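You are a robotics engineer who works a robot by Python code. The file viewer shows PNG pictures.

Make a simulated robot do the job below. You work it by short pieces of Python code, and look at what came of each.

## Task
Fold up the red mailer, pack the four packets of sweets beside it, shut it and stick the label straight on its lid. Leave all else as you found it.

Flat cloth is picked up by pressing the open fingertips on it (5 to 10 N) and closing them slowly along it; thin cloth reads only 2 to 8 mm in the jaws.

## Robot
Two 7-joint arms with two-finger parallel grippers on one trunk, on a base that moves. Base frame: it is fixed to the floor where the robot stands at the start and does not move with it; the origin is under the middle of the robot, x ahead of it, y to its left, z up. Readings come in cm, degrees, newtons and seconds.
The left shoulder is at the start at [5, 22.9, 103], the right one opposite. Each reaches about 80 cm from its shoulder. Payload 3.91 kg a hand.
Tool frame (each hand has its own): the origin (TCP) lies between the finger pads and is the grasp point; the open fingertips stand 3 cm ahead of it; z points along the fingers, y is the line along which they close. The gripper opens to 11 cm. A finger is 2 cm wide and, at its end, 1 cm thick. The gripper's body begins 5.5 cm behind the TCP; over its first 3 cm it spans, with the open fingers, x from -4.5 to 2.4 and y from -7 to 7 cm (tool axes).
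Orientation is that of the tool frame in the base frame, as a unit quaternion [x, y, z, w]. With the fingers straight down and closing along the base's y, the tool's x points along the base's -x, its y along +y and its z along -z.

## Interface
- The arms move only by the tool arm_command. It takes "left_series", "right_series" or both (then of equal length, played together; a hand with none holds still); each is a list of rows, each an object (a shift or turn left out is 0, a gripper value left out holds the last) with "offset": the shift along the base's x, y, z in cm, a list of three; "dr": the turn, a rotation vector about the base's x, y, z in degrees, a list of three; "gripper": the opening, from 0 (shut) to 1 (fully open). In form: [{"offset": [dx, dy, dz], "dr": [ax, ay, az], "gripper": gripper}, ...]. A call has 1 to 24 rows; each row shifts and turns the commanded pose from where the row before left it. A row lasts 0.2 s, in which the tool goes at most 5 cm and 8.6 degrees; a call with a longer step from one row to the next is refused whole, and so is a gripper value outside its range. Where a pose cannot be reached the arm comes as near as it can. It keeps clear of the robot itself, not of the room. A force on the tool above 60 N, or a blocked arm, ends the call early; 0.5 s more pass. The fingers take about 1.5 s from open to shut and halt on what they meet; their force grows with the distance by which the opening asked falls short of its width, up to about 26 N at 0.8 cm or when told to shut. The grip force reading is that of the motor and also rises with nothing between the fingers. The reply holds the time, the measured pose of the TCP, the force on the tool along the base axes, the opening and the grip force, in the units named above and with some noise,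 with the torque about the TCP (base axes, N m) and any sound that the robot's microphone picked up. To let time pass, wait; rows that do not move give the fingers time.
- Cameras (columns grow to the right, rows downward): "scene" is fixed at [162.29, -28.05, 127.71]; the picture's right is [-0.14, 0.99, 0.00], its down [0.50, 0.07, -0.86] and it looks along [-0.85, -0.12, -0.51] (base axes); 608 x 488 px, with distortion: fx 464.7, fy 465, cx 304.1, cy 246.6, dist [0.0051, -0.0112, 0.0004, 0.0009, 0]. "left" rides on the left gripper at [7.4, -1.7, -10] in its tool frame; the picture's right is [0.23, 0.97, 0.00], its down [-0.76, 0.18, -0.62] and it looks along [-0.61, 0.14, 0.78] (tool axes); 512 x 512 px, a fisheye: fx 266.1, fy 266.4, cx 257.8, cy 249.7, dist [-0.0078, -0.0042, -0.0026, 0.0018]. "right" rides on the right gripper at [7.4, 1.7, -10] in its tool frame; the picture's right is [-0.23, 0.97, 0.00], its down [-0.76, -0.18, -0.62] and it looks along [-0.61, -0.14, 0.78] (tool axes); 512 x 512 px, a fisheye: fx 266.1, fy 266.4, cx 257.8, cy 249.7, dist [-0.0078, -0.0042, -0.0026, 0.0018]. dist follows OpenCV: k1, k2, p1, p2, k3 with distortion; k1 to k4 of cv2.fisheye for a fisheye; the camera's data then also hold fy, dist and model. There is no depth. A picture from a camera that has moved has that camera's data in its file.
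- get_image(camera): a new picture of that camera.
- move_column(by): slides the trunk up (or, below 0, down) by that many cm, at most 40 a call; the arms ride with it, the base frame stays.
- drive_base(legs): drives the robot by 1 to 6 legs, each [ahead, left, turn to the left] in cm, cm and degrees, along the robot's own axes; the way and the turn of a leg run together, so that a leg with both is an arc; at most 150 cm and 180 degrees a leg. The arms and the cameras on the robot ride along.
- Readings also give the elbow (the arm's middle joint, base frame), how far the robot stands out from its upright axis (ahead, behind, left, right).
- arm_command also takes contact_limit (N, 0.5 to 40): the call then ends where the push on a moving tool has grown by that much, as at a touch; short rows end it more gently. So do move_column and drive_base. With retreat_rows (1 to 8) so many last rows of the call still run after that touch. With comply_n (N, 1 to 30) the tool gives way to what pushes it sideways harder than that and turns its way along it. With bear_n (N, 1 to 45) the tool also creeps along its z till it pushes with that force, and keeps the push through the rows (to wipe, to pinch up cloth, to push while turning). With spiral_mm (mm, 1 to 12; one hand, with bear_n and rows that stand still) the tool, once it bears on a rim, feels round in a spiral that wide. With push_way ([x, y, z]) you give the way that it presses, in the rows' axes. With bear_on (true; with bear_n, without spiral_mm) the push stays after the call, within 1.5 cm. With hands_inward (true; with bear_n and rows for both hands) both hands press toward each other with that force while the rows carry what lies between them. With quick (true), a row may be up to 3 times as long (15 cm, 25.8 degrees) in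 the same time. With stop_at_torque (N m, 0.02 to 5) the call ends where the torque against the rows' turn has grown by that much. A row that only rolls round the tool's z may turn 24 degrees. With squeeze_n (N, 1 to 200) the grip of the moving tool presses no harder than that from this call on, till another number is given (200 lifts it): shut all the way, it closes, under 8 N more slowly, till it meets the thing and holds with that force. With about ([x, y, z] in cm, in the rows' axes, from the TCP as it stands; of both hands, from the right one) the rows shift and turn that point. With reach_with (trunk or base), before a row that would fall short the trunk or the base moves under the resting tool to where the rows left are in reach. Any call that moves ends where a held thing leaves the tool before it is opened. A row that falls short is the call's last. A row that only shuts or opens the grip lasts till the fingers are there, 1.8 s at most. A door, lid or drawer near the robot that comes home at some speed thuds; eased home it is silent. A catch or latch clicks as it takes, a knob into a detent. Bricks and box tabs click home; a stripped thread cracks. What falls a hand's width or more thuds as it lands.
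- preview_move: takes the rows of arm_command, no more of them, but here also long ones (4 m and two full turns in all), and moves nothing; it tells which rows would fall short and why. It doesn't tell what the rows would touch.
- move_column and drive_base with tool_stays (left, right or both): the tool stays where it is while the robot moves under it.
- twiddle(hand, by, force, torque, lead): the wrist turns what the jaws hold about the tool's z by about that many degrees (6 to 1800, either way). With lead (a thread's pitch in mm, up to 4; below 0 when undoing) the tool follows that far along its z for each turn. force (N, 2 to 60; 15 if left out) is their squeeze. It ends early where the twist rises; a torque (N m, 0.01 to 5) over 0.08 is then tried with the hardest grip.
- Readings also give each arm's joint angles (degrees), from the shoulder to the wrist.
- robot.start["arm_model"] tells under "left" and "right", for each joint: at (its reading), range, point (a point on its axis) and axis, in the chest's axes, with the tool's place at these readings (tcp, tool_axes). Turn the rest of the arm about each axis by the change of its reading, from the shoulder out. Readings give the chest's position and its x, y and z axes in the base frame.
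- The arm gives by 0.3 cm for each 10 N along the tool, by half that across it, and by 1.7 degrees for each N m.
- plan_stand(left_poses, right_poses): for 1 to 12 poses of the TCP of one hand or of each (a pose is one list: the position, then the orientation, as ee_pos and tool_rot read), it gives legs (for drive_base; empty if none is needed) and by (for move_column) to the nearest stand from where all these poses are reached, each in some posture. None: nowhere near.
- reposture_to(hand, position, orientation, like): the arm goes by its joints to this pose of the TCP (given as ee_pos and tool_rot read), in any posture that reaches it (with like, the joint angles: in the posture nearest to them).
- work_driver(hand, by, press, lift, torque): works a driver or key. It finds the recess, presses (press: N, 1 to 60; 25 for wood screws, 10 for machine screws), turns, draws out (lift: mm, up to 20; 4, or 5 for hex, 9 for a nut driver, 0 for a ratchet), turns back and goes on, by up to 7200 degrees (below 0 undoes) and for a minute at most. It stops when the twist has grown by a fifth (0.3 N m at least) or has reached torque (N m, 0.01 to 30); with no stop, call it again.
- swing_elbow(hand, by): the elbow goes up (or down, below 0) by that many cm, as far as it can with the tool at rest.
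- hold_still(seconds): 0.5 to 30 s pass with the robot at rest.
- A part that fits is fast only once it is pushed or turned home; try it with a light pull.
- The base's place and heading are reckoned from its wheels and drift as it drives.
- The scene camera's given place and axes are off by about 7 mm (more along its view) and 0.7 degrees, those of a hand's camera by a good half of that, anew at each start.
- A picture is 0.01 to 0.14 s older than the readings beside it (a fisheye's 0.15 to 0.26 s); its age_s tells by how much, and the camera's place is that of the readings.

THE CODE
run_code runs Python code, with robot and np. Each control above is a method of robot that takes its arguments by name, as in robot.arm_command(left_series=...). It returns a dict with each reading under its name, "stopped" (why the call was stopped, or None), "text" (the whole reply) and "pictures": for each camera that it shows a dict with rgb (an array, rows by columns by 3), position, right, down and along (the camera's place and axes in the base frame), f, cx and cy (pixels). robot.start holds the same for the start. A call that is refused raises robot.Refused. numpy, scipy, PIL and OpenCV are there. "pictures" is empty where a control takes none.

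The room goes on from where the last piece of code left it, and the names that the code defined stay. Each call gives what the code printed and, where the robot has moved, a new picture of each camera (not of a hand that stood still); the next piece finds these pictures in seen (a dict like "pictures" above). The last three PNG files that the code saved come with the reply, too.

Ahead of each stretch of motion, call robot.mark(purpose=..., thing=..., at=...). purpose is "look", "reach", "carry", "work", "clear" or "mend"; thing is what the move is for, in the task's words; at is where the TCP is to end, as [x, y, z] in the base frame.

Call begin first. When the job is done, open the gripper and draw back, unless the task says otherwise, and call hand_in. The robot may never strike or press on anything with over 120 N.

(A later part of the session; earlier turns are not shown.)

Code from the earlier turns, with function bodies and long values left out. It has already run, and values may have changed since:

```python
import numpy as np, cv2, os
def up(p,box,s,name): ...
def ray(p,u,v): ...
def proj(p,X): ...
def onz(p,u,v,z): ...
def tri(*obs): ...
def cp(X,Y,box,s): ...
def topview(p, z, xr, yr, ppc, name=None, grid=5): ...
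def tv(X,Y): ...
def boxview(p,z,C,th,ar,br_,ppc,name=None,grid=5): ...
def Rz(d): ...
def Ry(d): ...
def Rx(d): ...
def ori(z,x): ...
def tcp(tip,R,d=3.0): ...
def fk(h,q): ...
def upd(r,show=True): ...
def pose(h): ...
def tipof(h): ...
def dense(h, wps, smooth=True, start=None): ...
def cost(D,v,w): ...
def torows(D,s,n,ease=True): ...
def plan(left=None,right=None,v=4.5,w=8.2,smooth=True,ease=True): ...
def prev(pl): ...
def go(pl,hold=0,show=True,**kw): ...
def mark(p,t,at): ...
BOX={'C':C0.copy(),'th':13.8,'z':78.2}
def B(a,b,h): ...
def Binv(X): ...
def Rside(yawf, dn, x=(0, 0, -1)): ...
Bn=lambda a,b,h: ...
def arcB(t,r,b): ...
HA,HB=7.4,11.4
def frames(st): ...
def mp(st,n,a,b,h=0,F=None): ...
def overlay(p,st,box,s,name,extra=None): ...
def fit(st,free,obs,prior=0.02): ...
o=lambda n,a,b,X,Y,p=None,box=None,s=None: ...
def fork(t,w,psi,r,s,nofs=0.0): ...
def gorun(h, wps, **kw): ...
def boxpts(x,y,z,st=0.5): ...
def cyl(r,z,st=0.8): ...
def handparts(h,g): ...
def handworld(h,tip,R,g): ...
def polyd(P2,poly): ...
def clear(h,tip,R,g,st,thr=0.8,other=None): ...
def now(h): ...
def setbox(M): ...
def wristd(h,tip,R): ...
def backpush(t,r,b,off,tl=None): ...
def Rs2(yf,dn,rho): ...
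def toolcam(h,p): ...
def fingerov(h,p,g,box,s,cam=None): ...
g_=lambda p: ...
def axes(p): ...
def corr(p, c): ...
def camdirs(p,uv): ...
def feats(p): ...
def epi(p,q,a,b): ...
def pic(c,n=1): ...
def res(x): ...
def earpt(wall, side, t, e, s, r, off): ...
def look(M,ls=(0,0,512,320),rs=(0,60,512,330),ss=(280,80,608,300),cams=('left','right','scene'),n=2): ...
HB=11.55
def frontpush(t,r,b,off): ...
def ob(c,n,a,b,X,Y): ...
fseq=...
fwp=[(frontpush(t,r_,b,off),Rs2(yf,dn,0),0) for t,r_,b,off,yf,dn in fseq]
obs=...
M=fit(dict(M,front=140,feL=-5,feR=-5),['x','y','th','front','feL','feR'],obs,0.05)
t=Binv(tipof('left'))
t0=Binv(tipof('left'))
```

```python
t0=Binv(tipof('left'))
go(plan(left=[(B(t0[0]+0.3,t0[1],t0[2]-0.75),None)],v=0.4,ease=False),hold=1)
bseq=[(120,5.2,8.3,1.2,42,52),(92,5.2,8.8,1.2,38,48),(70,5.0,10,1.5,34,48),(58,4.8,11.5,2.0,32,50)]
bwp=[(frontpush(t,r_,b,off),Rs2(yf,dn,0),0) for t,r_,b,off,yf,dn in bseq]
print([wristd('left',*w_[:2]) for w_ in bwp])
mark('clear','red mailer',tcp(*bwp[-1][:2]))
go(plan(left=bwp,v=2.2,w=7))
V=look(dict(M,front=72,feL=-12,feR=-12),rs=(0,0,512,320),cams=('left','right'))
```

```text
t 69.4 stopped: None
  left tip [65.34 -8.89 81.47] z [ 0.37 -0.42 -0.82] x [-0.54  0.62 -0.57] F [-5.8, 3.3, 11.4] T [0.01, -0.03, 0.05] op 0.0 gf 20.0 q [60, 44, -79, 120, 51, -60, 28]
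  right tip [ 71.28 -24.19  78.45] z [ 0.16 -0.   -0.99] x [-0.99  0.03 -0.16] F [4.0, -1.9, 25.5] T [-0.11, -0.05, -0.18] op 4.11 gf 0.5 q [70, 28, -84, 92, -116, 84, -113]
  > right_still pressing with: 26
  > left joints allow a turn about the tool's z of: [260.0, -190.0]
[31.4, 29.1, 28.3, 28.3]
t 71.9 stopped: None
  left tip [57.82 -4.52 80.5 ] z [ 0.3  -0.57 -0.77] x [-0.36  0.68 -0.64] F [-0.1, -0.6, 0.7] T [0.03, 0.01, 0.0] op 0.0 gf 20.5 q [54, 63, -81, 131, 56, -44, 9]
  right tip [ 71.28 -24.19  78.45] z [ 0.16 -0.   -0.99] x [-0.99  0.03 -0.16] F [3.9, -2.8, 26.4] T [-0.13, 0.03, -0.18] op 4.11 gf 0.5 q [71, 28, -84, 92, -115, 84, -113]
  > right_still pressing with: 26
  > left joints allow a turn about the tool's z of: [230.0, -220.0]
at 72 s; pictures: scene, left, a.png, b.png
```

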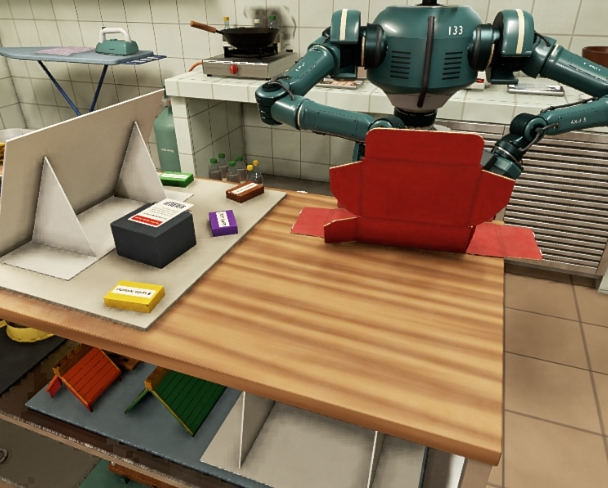

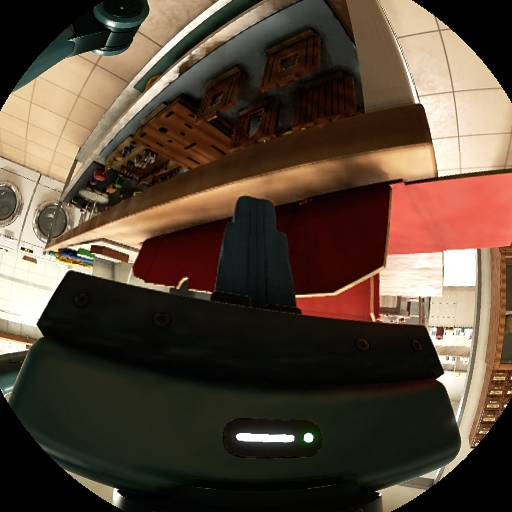

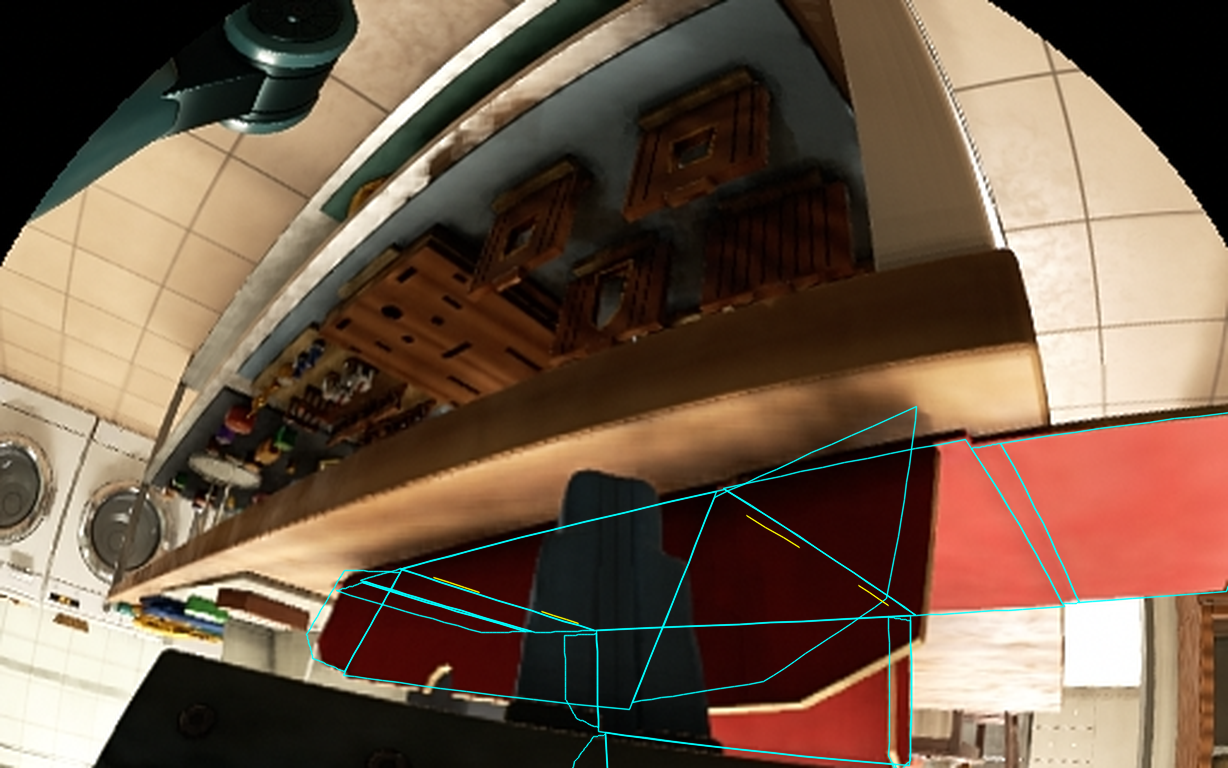

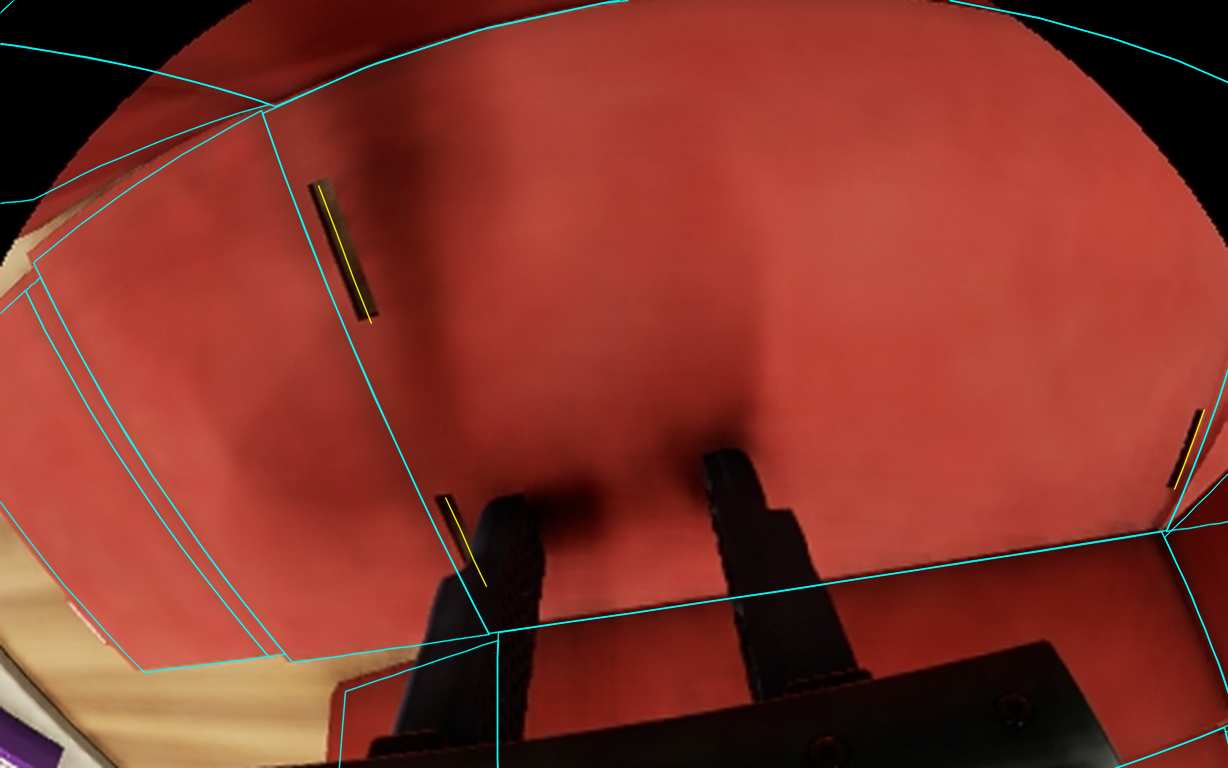

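```python
obs=[ob('left','feL',-12.6,18.25,922,641),ob('left','feL',-13.95,15.7,801,702),ob('left','feL',-7.9,18.25,938,449),ob('left','front',-14.35,-1.1,409,694),ob('left','feR',-12.6,-18.25,319,648),ob('left','feR',-7.9,-18.25,340,588)]
M=fit(dict(M,front=78,feL=0,feR=0),['front','feL','feR'],obs,0.05)
tw=M['front']
eseq=[(tw,0,4.6,3.0,2.2,32,52),(tw+3,5,5.0,2.5,1.2,34,56),(tw+7,35,5.0,2.4,1.1,32,60),(tw+5,65,5.0,2.3,1.1,22,64),(tw,95,5.0,2.2,1.1,5,68),(tw-3,122,5.0,2.2,1.1,-15,72),(tw-5,147,5.0,2.2,1.15,-30,75)]
def Rlean(la,lb,yaw,h='left'):
    # hand's wrist leans by la toward +a and lb toward +b (deg); yaw 0: camera toward the robot, + turns it to the left
    z=-np.array([np.tan(np.radians(la)),np.tan(np.radians(lb)),1.]);y=np.radians(yaw)
    return Rz(BOX['th'])*ori(z,[-np.cos(y),np.sin(y),0])
eseq=[(tw,0,4.4,3.0,2.2,-24,32,52),(tw+3,5,5.0,2.5,1.2,-22,30,50),(tw+7,35,5.0,2.4,1.1,-17,28,46),(tw+5,65,5.0,2.3,1.1,-11,26,42),(tw,95,5.0,2.2,1.1,-5,22,38),(tw-3,122,5.0,2.2,1.1,0,17,34),(tw-5,147,5.0,2.2,1.15,3,14,30)]
ewp=[]
for t,e,s,r_,off,la,lb,yw in eseq:
    tip=earpt(-1,1,t,e,s,r_,off);R=Rlean(la,lb,yw);ewp.append((tip,R,0))
    print(e,Binv(tip),wristd('left',tip,R),clear('left',tip,R,0,dict(M,front=t,feL=e),other=now('right')))
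print(Binv(tipof('left')),np.degrees((ewp[0][1]*pose('left')[1].inv()).magnitude()))
prev(plan(left=ewp,v=2,w=7))
```

```text
{'front': 76.2, 'feL': -3.1, 'feR': -6.02} res [[-0.8, 0.2], [-2.7, 2.5], [0.6, 0.1], [7.7, -1.4], [0.2, -1.7], [4.4, -3.3]]
0 [-10.25  15.65   2.39] 29.7 ['f+/feL 0.5']
5 [-8.61 16.34  2.31] 31.4 ['f+/feL 0.0', 'f-/feL 0.2']
35 [-5.73 15.98  2.62] 35.0 ['f+/feL 0.0', 'f-/feL 0.0']
65 [-3.73 14.36  2.89] 38.3 ['f+/feL 0.0', 'f-/feL 0.0']
95 [-2.99 11.91  3.35] 40.6 ['f+/feL 0.4', 'f-/feL 0.0']
122 [-3.42  9.53  3.5 ] 42.1 ['f+/feL 0.8', 'f-/feL 0.0']
147 [-4.62  7.68  3.27] 42.5 ['f+/feL 0.4', 'f-/feL 0.0']
[-11.46  11.63   2.3 ] 6.416392256269022
rows 11 | every row is in reach
at 72 s; pictures: scene
```

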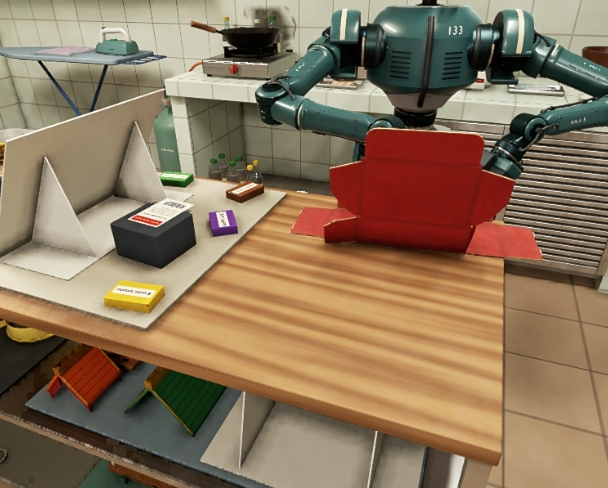

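```python
ewp[-1]=(earpt(-1,1,70,149,5.0,2.2,1.1),ewp[-1][1],0)
mark('work','red mailer',tcp(*ewp[-1][:2]))
def Rpush(dn,side=1): # fingers point inward (toward the box) and down by dn; they close across the wall; camera toward the robot
    d=np.radians(dn);return Rz(BOX['th'])*ori([0,-side*np.cos(d),-np.sin(d)],[-1,0,0])
xwp=[(earpt(-1,1,74,120,5.0,2.4,1.2),Rlean(0,17,28),0),(earpt(-1,1,76,88,5.0,2.6,1.3),Rlean(0,24,22),0),(B(-2.5,17.5,3.5),Rlean(0,36,14),0),(B(-1,25,3.5),Rpush(40),0),(B(0,29,0.5),Rpush(30),0)]
for w_ in xwp: print(Binv(w_[0]),wristd('left',*w_[:2]),clear('left',*w_,dict(M,feL=75),other=now('right')))
pl1=plan(left=ewp,v=2,w=7);prev(plan(left=ewp+xwp))
go(pl1,hold=1)
V0=look(dict(M,front=72,feL=147),cams=('left',))
mark('reach','red mailer',tcp(*xwp[-1][:2]))
go(plan(left=xwp,v=3.2,w=8))
V=look(dict(M,feL=75),rs=(0,0,512,320),cams=('left','right'))
overlay(V0['left'],dict(M,front=72,feL=147),(0,0,512,320),2,'c.png')
```

```text
[-3.32  9.79  3.67] 42.1 ['f+/feL 0.0']
[-3.22 12.72  3.72] 42.0 ['f+/feL 0.0', 'f-/feL 0.0']
[-2.5 17.5  3.5] 44.2 []
[-1.  25.   3.5] 50.1 []
[ 0.  29.   0.5] 55.7 []
rows 14 | every row is in reach
t 74.5 stopped: None
  left tip [63.86 -9.2  81.34] z [-0.07 -0.24 -0.97] x [-0.83  0.55 -0.07] F [1.0, 0.4, 0.8] T [0.04, -0.02, 0.0] op 0.0 gf 20.8 q [72, 32, -82, 100, 84, -80, 33]
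  right tip [ 71.27 -24.18  78.45] z [ 0.15 -0.   -0.99] x [-0.99  0.03 -0.15] F [3.2, -2.9, 26.1] T [-0.11, 0.07, -0.15] op 4.11 gf 0.3 q [70, 28, -84, 92, -115, 84, -114]
  > right_still pressing with: 26
  > left joints allow a turn about the tool's z of: [200.0, -140.0]
t 77.0 stopped: None
  left tip [70.81 11.93 78.81] z [-0.07 -0.86 -0.5 ] x [-1.    0.08  0.  ] F [-0.8, -0.3, -0.5] T [0.02, 0.04, 0.0] op 0.0 gf 20.1 q [52, 49, -62, 56, 132, -84, -14]
  right tip [ 71.27 -24.18  78.45] z [ 0.15 -0.   -0.99] x [-0.99  0.03 -0.15] F [3.2, -1.3, 25.2] T [-0.09, 0.06, -0.12] op 4.11 gf 0.5 q [70, 28, -84, 92, -115, 84, -114]
  > right_still pressing with: 26
  > left joints allow a turn about the tool's z of: [160.0, -200.0]
at 77 s; pictures: scene, left, a.png, b.png, c.png
```

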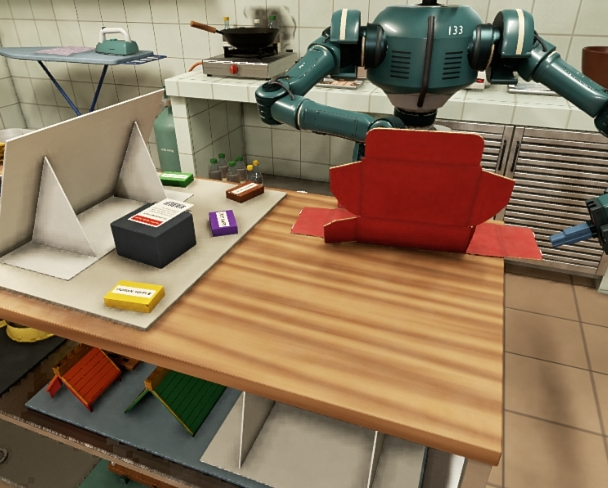

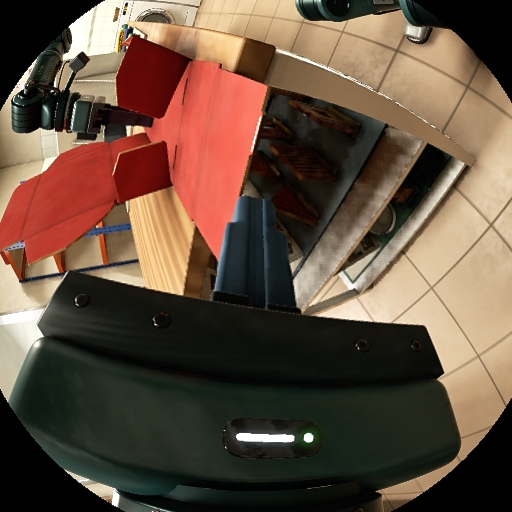

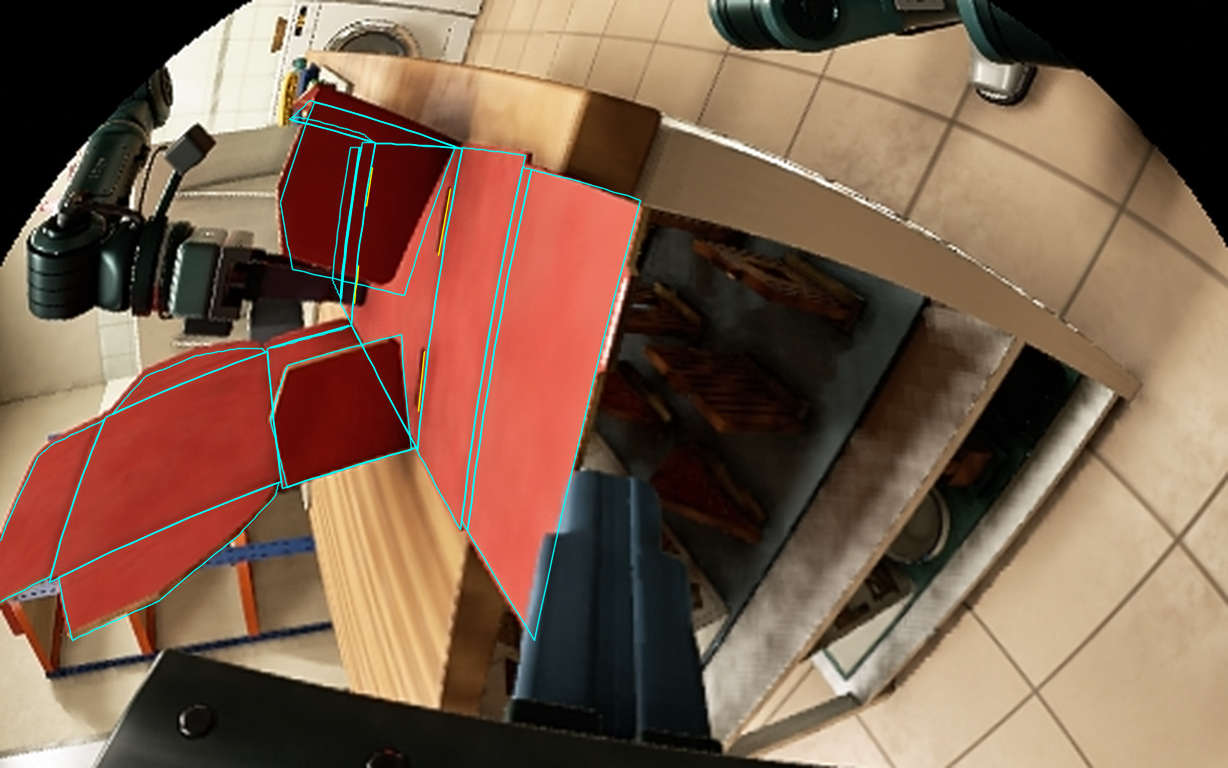

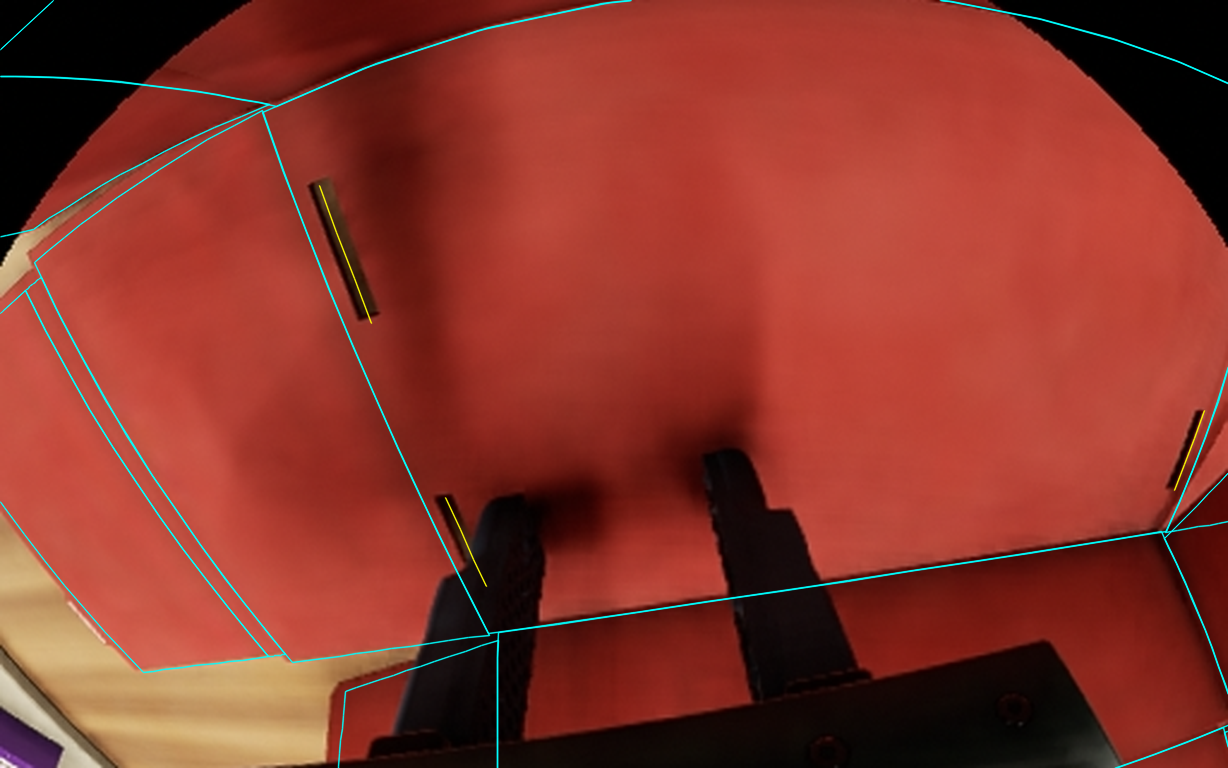

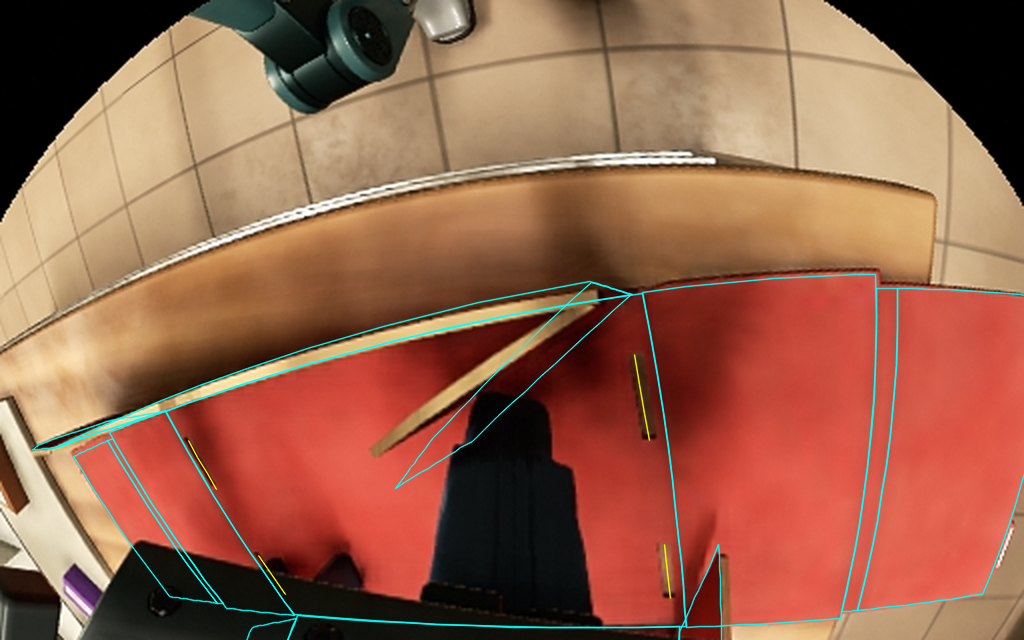

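```python
up(V['left'],(100,20,200,220),6,'c.png')
obs=[ob('left','feL',-13.95,15.7,278,185),ob('left','feL',-12.6,18.25,285,256),ob('left','feL',-14.15,11.3,308,98),ob('left','feL',-7.9,18.25,391,283),ob('left','beL',12.7,18.25,285,369),ob('left','beL',14,15.7,272,410),ob('left','beL',14.2,11.3,283,487),ob('left','wingL',26,16.55,75,638),ob('left','lid',28.85,10.5,55,580)]
M=fit(dict(M,feL=77),['front','feL','back','beL','lid','wingL'],obs,0.05)
overlay(V['left'],M,(0,20,260,280),4,'a.png')
print([Binv(onz(V['left'],*cp(X,Y,(0,0),2.4),77.95)) for X,Y in[(587,90),(566,175),(465,560),(441,700)]])
def sidept(side,t,phi,d):
    # point on the inner wall's inner face, d from the second roll crease; returns box coords, direction along, outer normal
    t1,t2,t3=np.radians([t,t+phi/2,t+phi]);u=lambda x:np.array([0,side*np.cos(x),np.sin(x)])
    return np.array([0,side*HB,0])+7.2*u(t1)+0.75*u(t2)+d*u(t3),u(t3),np.array([0,side*np.sin(t3),-np.cos(t3)])
def sidepush(side,t,phi,d,dn,g,a=0,gap=0.0):
    # the inner finger's tip touches the wall's outer face
    P,e,no=sidept(side,t,phi,d);R=Rpush(dn,side);Rb=Rz(-BOX['th'])*R
    z=Rb.apply([0,0,1]);y=Rb.apply([0,1,0]);y=y if (y[1]*side*np.sin(np.radians(dn))-y[2]*np.cos(np.radians(dn)))<0 else -y  # toward the inner finger
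    c=[(g/2)*y,(g/2+1)*y];k=int(np.argmin([q@no for q in c]))
    return B(*(P+(0.3+gap)*no-c[k]+[a,0,0])),R,g
A=[(B(0,28.2,-2.6),Rpush(26),0),(B(0,24.5,-4.2),Rpush(24),0),(B(0,22.6,-3.9),Rpush(24),0),(B(0,22.6,-1.5),Rpush(26),0)]
sseq=[(15,6,3.2,32,0),(35,8,3.2,42,0),(55,10,3.3,54,0),(75,10,3.5,66,0),(90,10,3.8,76,0)]
for w_,t in zip(A,(0,0,0,8)): print(Binv(w_[0]),wristd('left',*w_[:2]),clear('left',*w_,dict(M,outL=t),thr=1.2,other=now('right')))
swp=[]
for t,phi,d,dn,g in sseq:
    w_=sidepush(1,t,phi,d,dn,g);swp.append(w_);print(t,phi,Binv(w_[0]),wristd('left',*w_[:2]),clear('left',*w_,dict(M,outL=t,rollL=phi),other=now('right')))
rseq=[(92,35,4.2,82,1.5),(92,60,4.3,86,3.4),(91,85,4.2,88,5.0),(90,110,4.3,90,5.0),(90,135,5.4,90,5.0)]
rwp=[]
for t,phi,d,dn,g in rseq:
    w_=sidepush(1,t,phi,d,dn,g);rwp.append(w_);print(t,phi,Binv(w_[0]),wristd('left',*w_[:2]),clear('left',*w_,dict(M,outL=t,rollL=phi,feL=90,beL=90,front=86,back=86),other=now('right')))
prev(plan(left=A+swp+rwp))
```

```text
{'front': 71.93, 'feL': 70.81, 'back': 76.84, 'beL': 73.81, 'lid': -2.24, 'wingL': 1.9} res [[0.2, 0.7], [0.3, -0.1], [4.6, -2.6], [0.2, 2.6], [0.7, -1.0], [-0.8, 4.1], [1.6, -0.4], [-1.4, 0.7], [-2.6, 0.8]]
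[array([-9.78, 21.53, -0.25]), array([-7.02, 21.6 , -0.25]), array([ 8.82, 19.07, -0.25]), array([19.3 , 17.64, -0.25])]
[ 0.  28.2 -2.6] 57.6 []
[ 0.  24.5 -4.2] 57.2 []
[ 0.  22.6 -3.9] 56.3 ['f-/inL 0.2']
[ 0.  22.6 -1.5] 54.8 ['f-/inL 0.0']
15 6 [-0.   22.84  2.11] 52.1 ['f+/inL 0.4', 'f-/inL 0.0']
35 8 [ 0.   21.24  5.82] 48.6 ['f-/inL 0.0']
55 10 [-0.   18.53  8.82] 45.7 ['f-/inL 0.0']
75 10 [-0.   15.06 10.75] 44.4 ['f-/inL 0.0']
90 10 [-0.   12.09 11.5 ] 44.5 ['f-/inL 0.0']
92 35 [ 0.   10.49 11.19] 45.0 ['f-/inL 0.0']
92 60 [0.   9.94 9.93] 45.4 ['f-/inL 0.0']
91 85 [-0.   10.24  8.21] 45.6 ['f-/inL 0.0']
90 110 [-0.    9.29  6.44] 46.2 ['f+/feL 0.7', 'f+/beL 0.6', 'f+/outL 0.0', 'f+/stripL 0.1', 'f-/inL 0.0']
90 135 [-0.    9.33  3.88] 46.5 ['f+/feL 0.3', 'f+/beL 0.3', 'f+/outL 0.0', 'f+/stripL 0.2', 'f-/inL 0.0']
rows 14 | every row is in reach
at 77 s; pictures: scene, c.png, a.png
```

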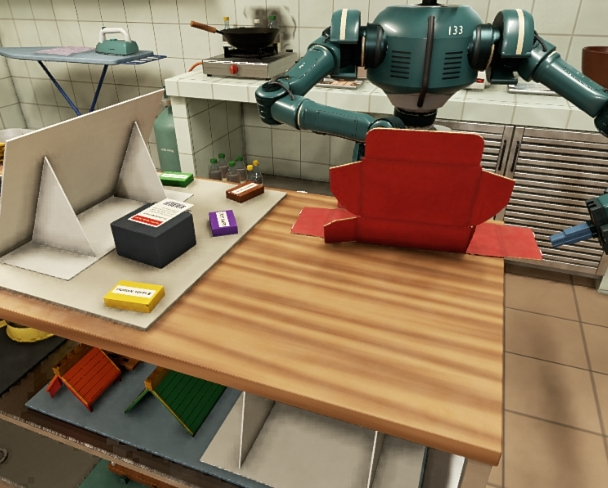

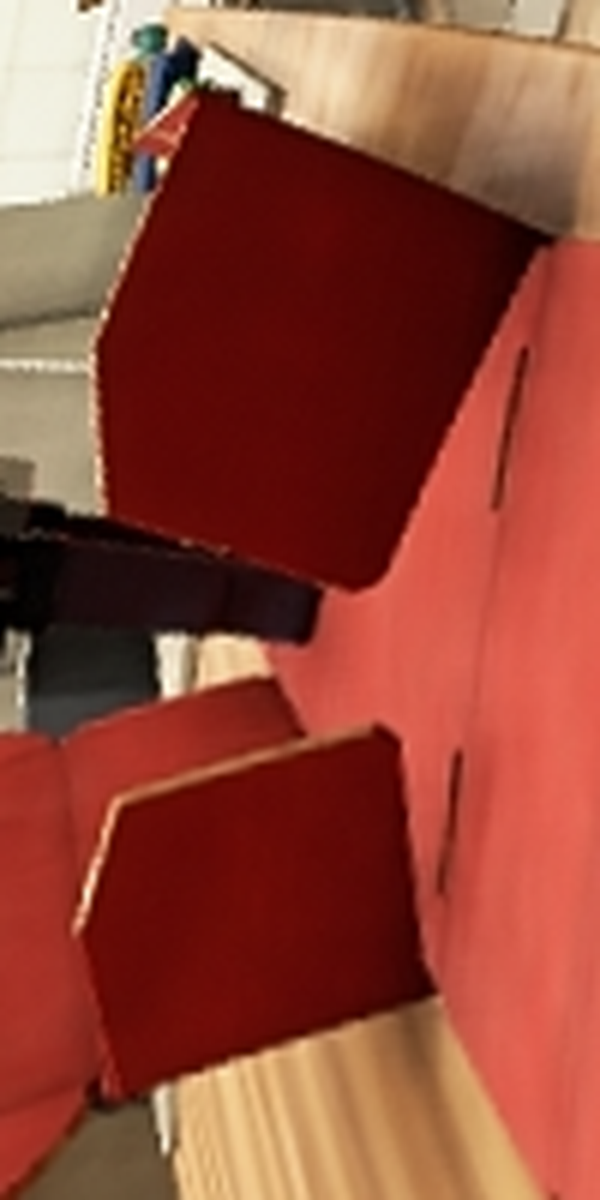

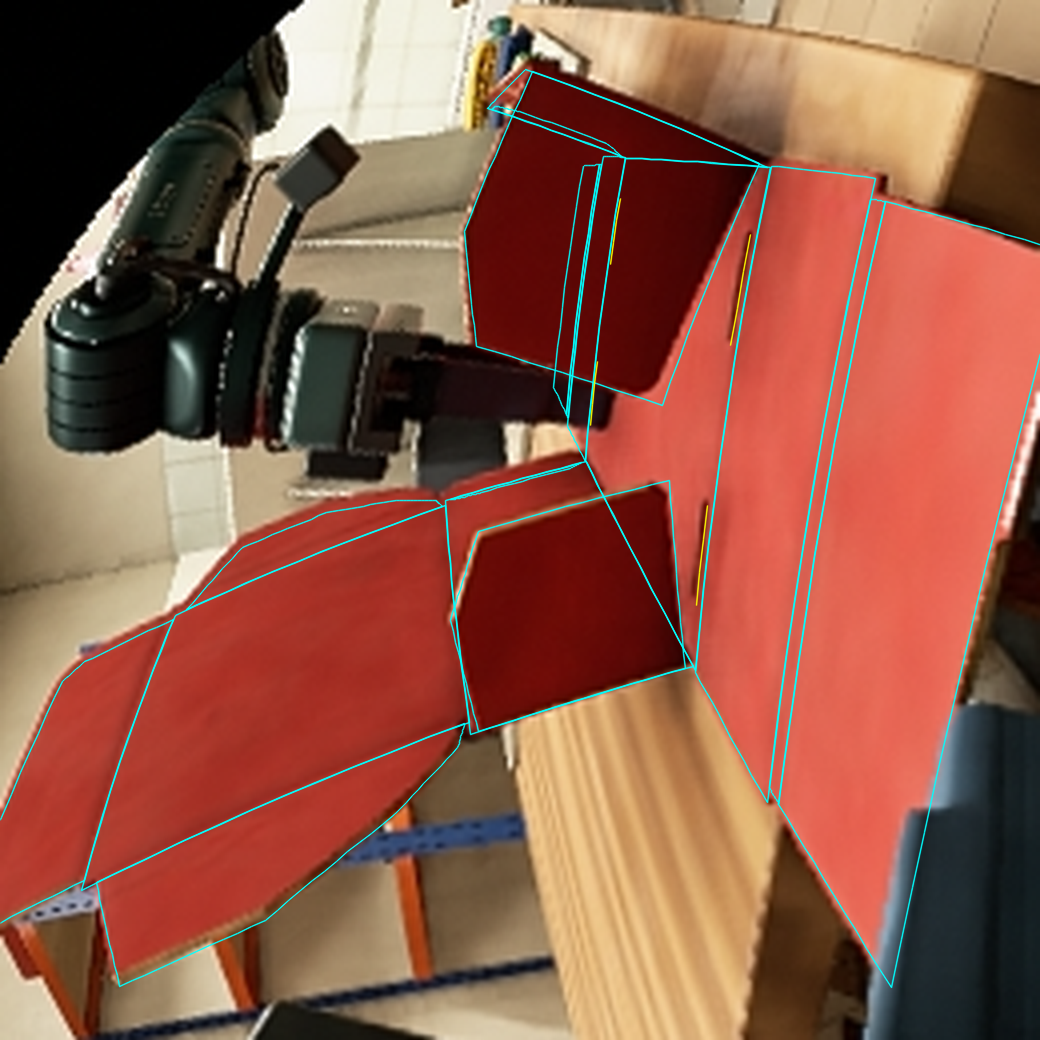

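```python
mark('work','red mailer',tcp(*swp[-1][:2]))
go(plan(left=A+swp,v=2.2,w=7),hold=2)
M.update(outL=90,rollL=10,feL=90,beL=90)
V=look(M,rs=(256,0,512,320))
```

```text
t 80.8 stopped: None
  left tip [69.29 -4.95 89.73] z [-0.01 -0.24 -0.97] x [-1.    0.07 -0.  ] F [-0.3, 0.9, -0.6] T [0.02, 0.01, 0.01] op 0.0 gf 20.3 q [83, 35, -81, 94, 93, -84, 54]
  right tip [ 71.27 -24.18  78.45] z [ 0.15 -0.   -0.99] x [-0.99  0.03 -0.15] F [2.7, -2.3, 26.7] T [-0.13, 0.06, -0.15] op 4.11 gf 0.6 q [70, 28, -84, 92, -115, 84, -114]
  > left_mean force: [-0.19, 0.93, 0.0]
  > right_mean force: [3.1, -1.97, 26.74]
  > right_still pressing with: 26
  > left joints allow a turn about the tool's z of: [220.0, -120.0]
at 81 s; pictures: scene, left, a.png, b.png, c.png
```

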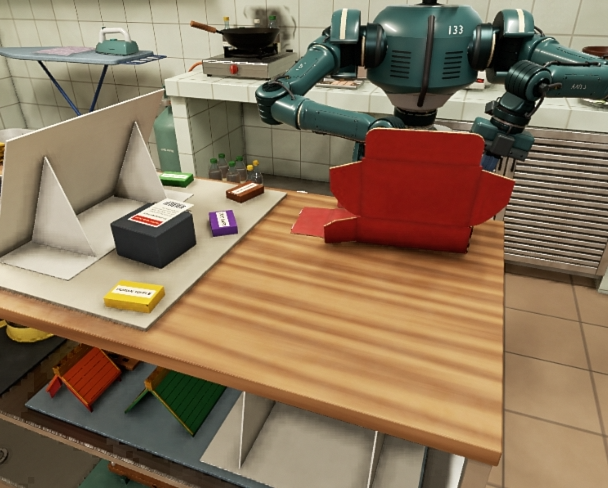

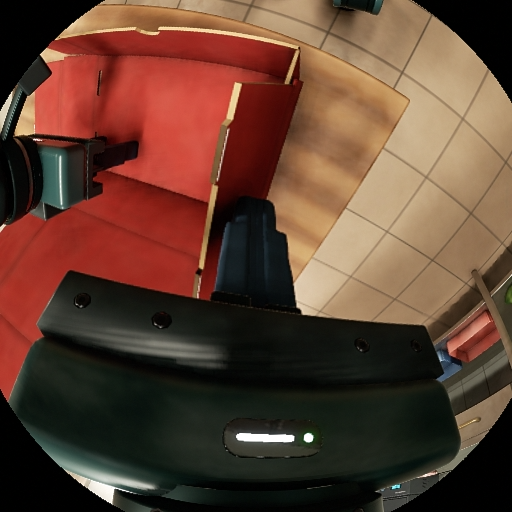

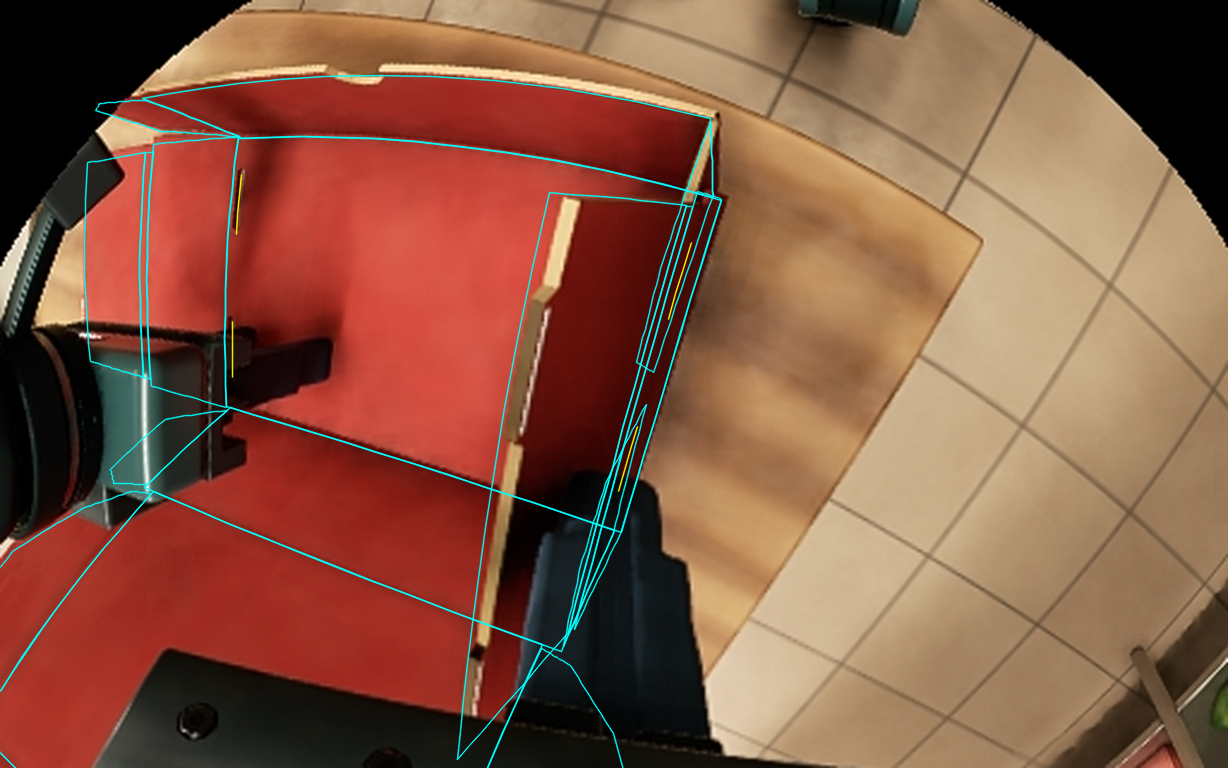

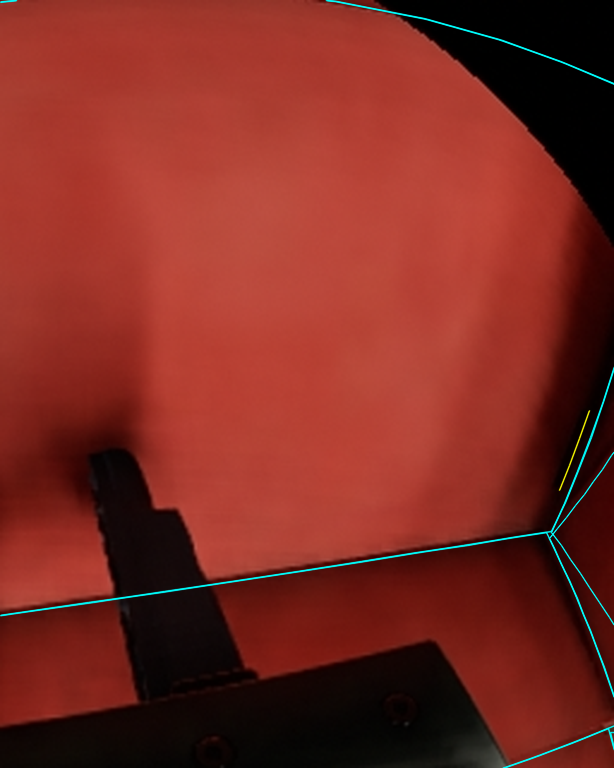

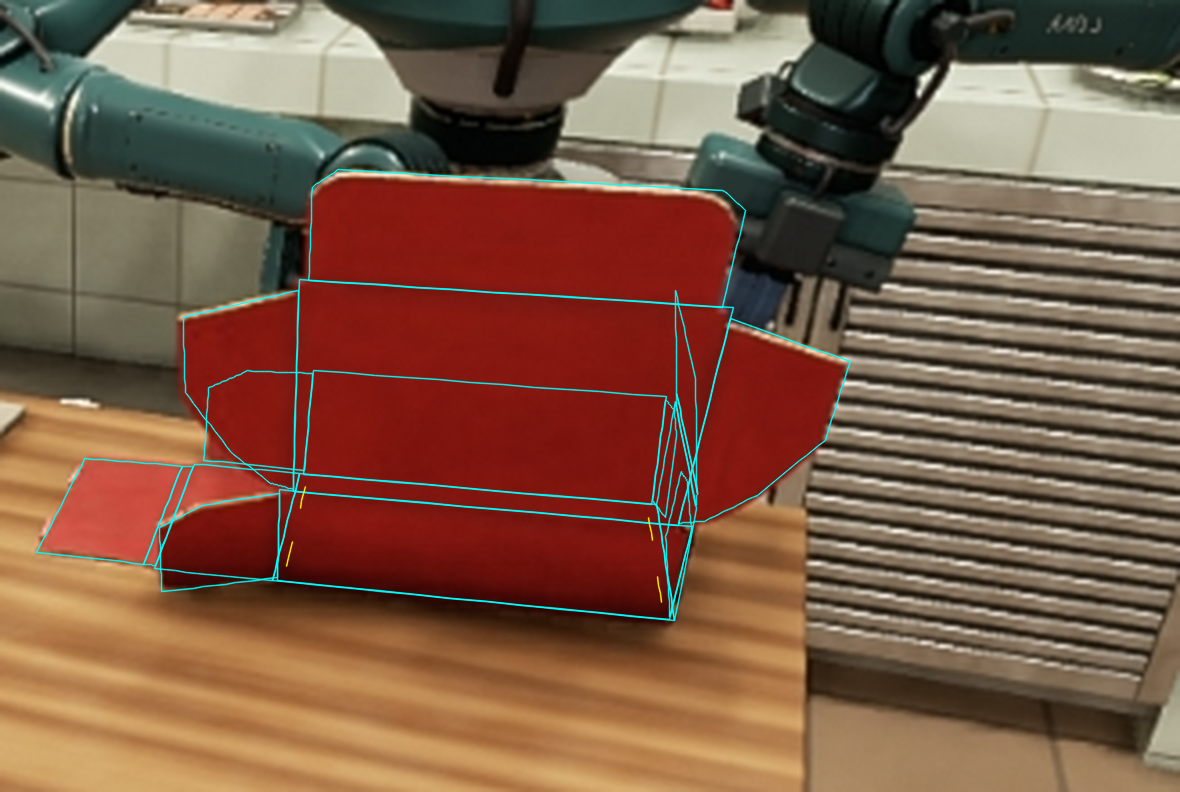

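```python
mark('work','red mailer',tcp(*rwp[2][:2]))
pl=plan(left=rwp[:3],v=0.8,w=4);print(len(pl['left_series']))
go(pl,hold=3)
M.update(outL=91,rollL=85,front=84,back=86)
V=look(M,rs=(256,0,512,320))
```

```text
8
t 83.5 stopped: None
  left tip [69.02 -7.11 86.75] z [-0.01 -0.04 -1.  ] x [-1.    0.08  0.  ] F [0.3, -1.2, 4.7] T [-0.19, 0.01, 0.02] op 5.06 gf 0.7 q [84, 26, -87, 90, 86, -89, 60]
  right tip [ 71.27 -24.18  78.45] z [ 0.16 -0.   -0.99] x [-0.99  0.03 -0.16] F [3.0, -1.7, 25.8] T [-0.12, 0.03, -0.12] op 4.11 gf 0.6 q [70, 28, -84, 92, -115, 84, -114]
  > left_mean force: [-0.69, -0.79, 5.68]
  > right_mean force: [3.7, -1.53, 25.47]
  > right_still pressing with: 26
  > left joints allow a turn about the tool's z of: [230.0, -110.0]
at 84 s; pictures: scene, left, a.png, b.png, c.png
```

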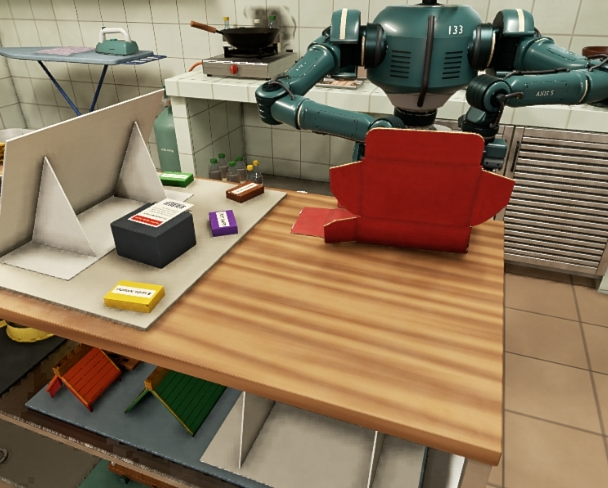

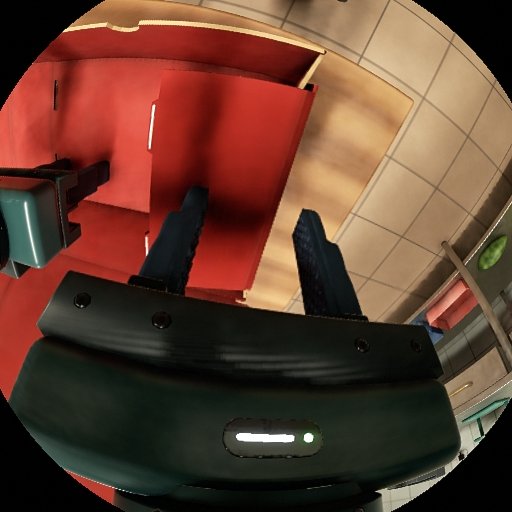

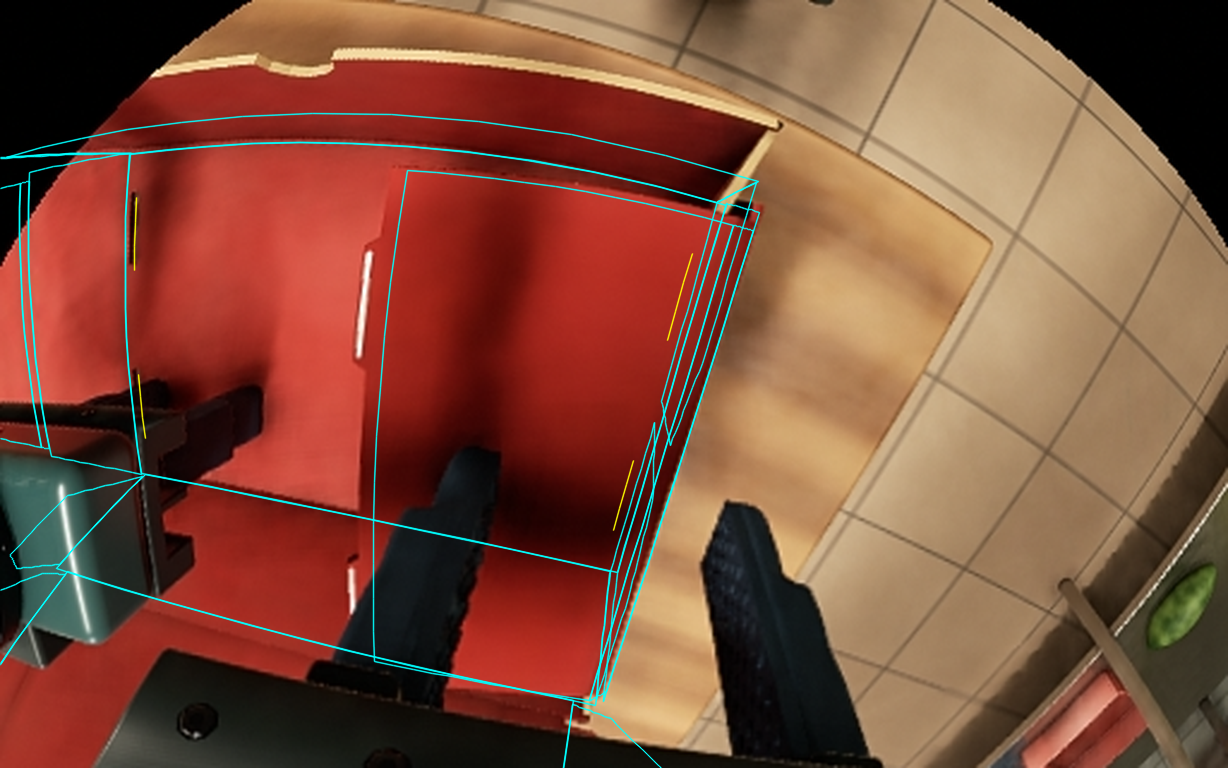

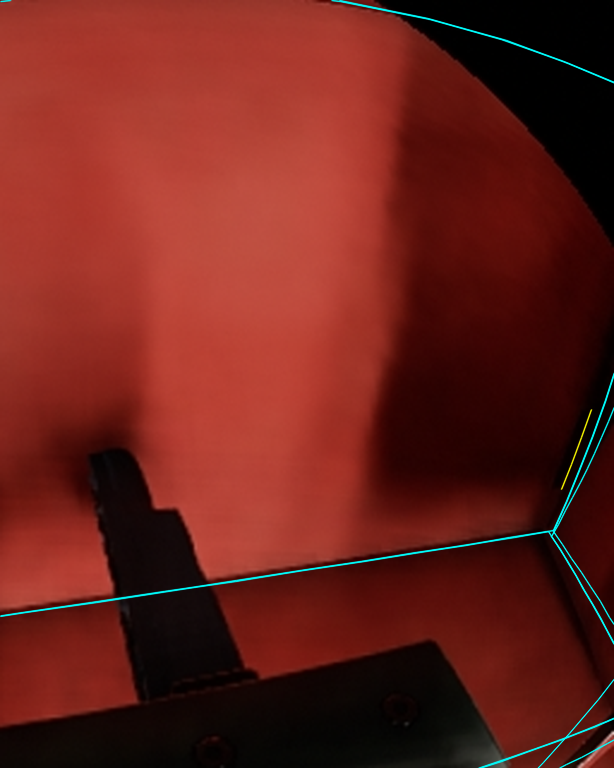

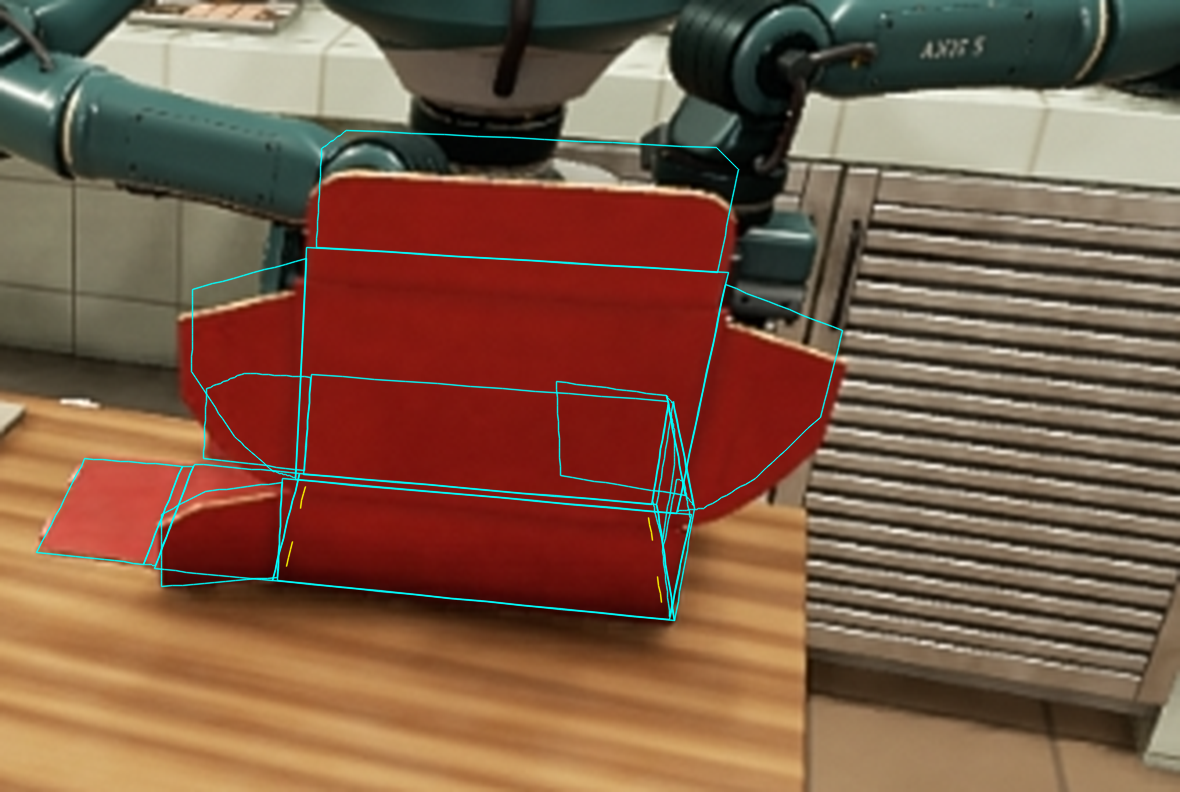

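```python
print(Binv(tipof('left')))
Rv=Rpush(90)
mark('work','red mailer',tcp(B(0,9.7,4.2),Rv))
go(plan(left=[(B(0,9.8,7.2),Rv),(B(0,9.7,4.4),Rv)],v=0.35,w=2,ease=False),contact_limit=10)
print(Binv(tipof('left')))
M.update(outL=91,rollL=120,front=75,back=78)
V=look(M,cams=('left','scene'))
```

```text
[-0.09  9.94  8.55]
t 85.2 stopped: stopped in row 6 (left hand): the force on the tool changed by as much as was asked; the commanded pose now lies on the row's line, as far along as the tool got
  left tip [69.22 -7.51 86.1 ] z [-0.   -0.02 -1.  ] x [-1.    0.08 -0.  ] F [-1.4, 1.0, 4.1] T [-0.1, 0.06, -0.09] op 5.03 gf 0.0 q [84, 24, -87, 90, 85, -89, 60]
  right tip [ 71.27 -24.18  78.45] z [ 0.16 -0.   -0.99] x [-0.99  0.03 -0.16] F [4.0, -1.9, 25.1] T [-0.1, 0.03, -0.09] op 4.11 gf 0.9 q [70, 28, -84, 92, -115, 84, -114]
  > right_still pressing with: 26
  > left joints allow a turn about the tool's z of: [230.0, -110.0]
  > stopped in row 6 (left hand): the force on the tool changed by as much as was asked; the commanded pose now lies on the row's line, as far along as the tool got
[0.14 9.56 7.9 ]
at 85 s; pictures: scene, left, a.png, c.png
```

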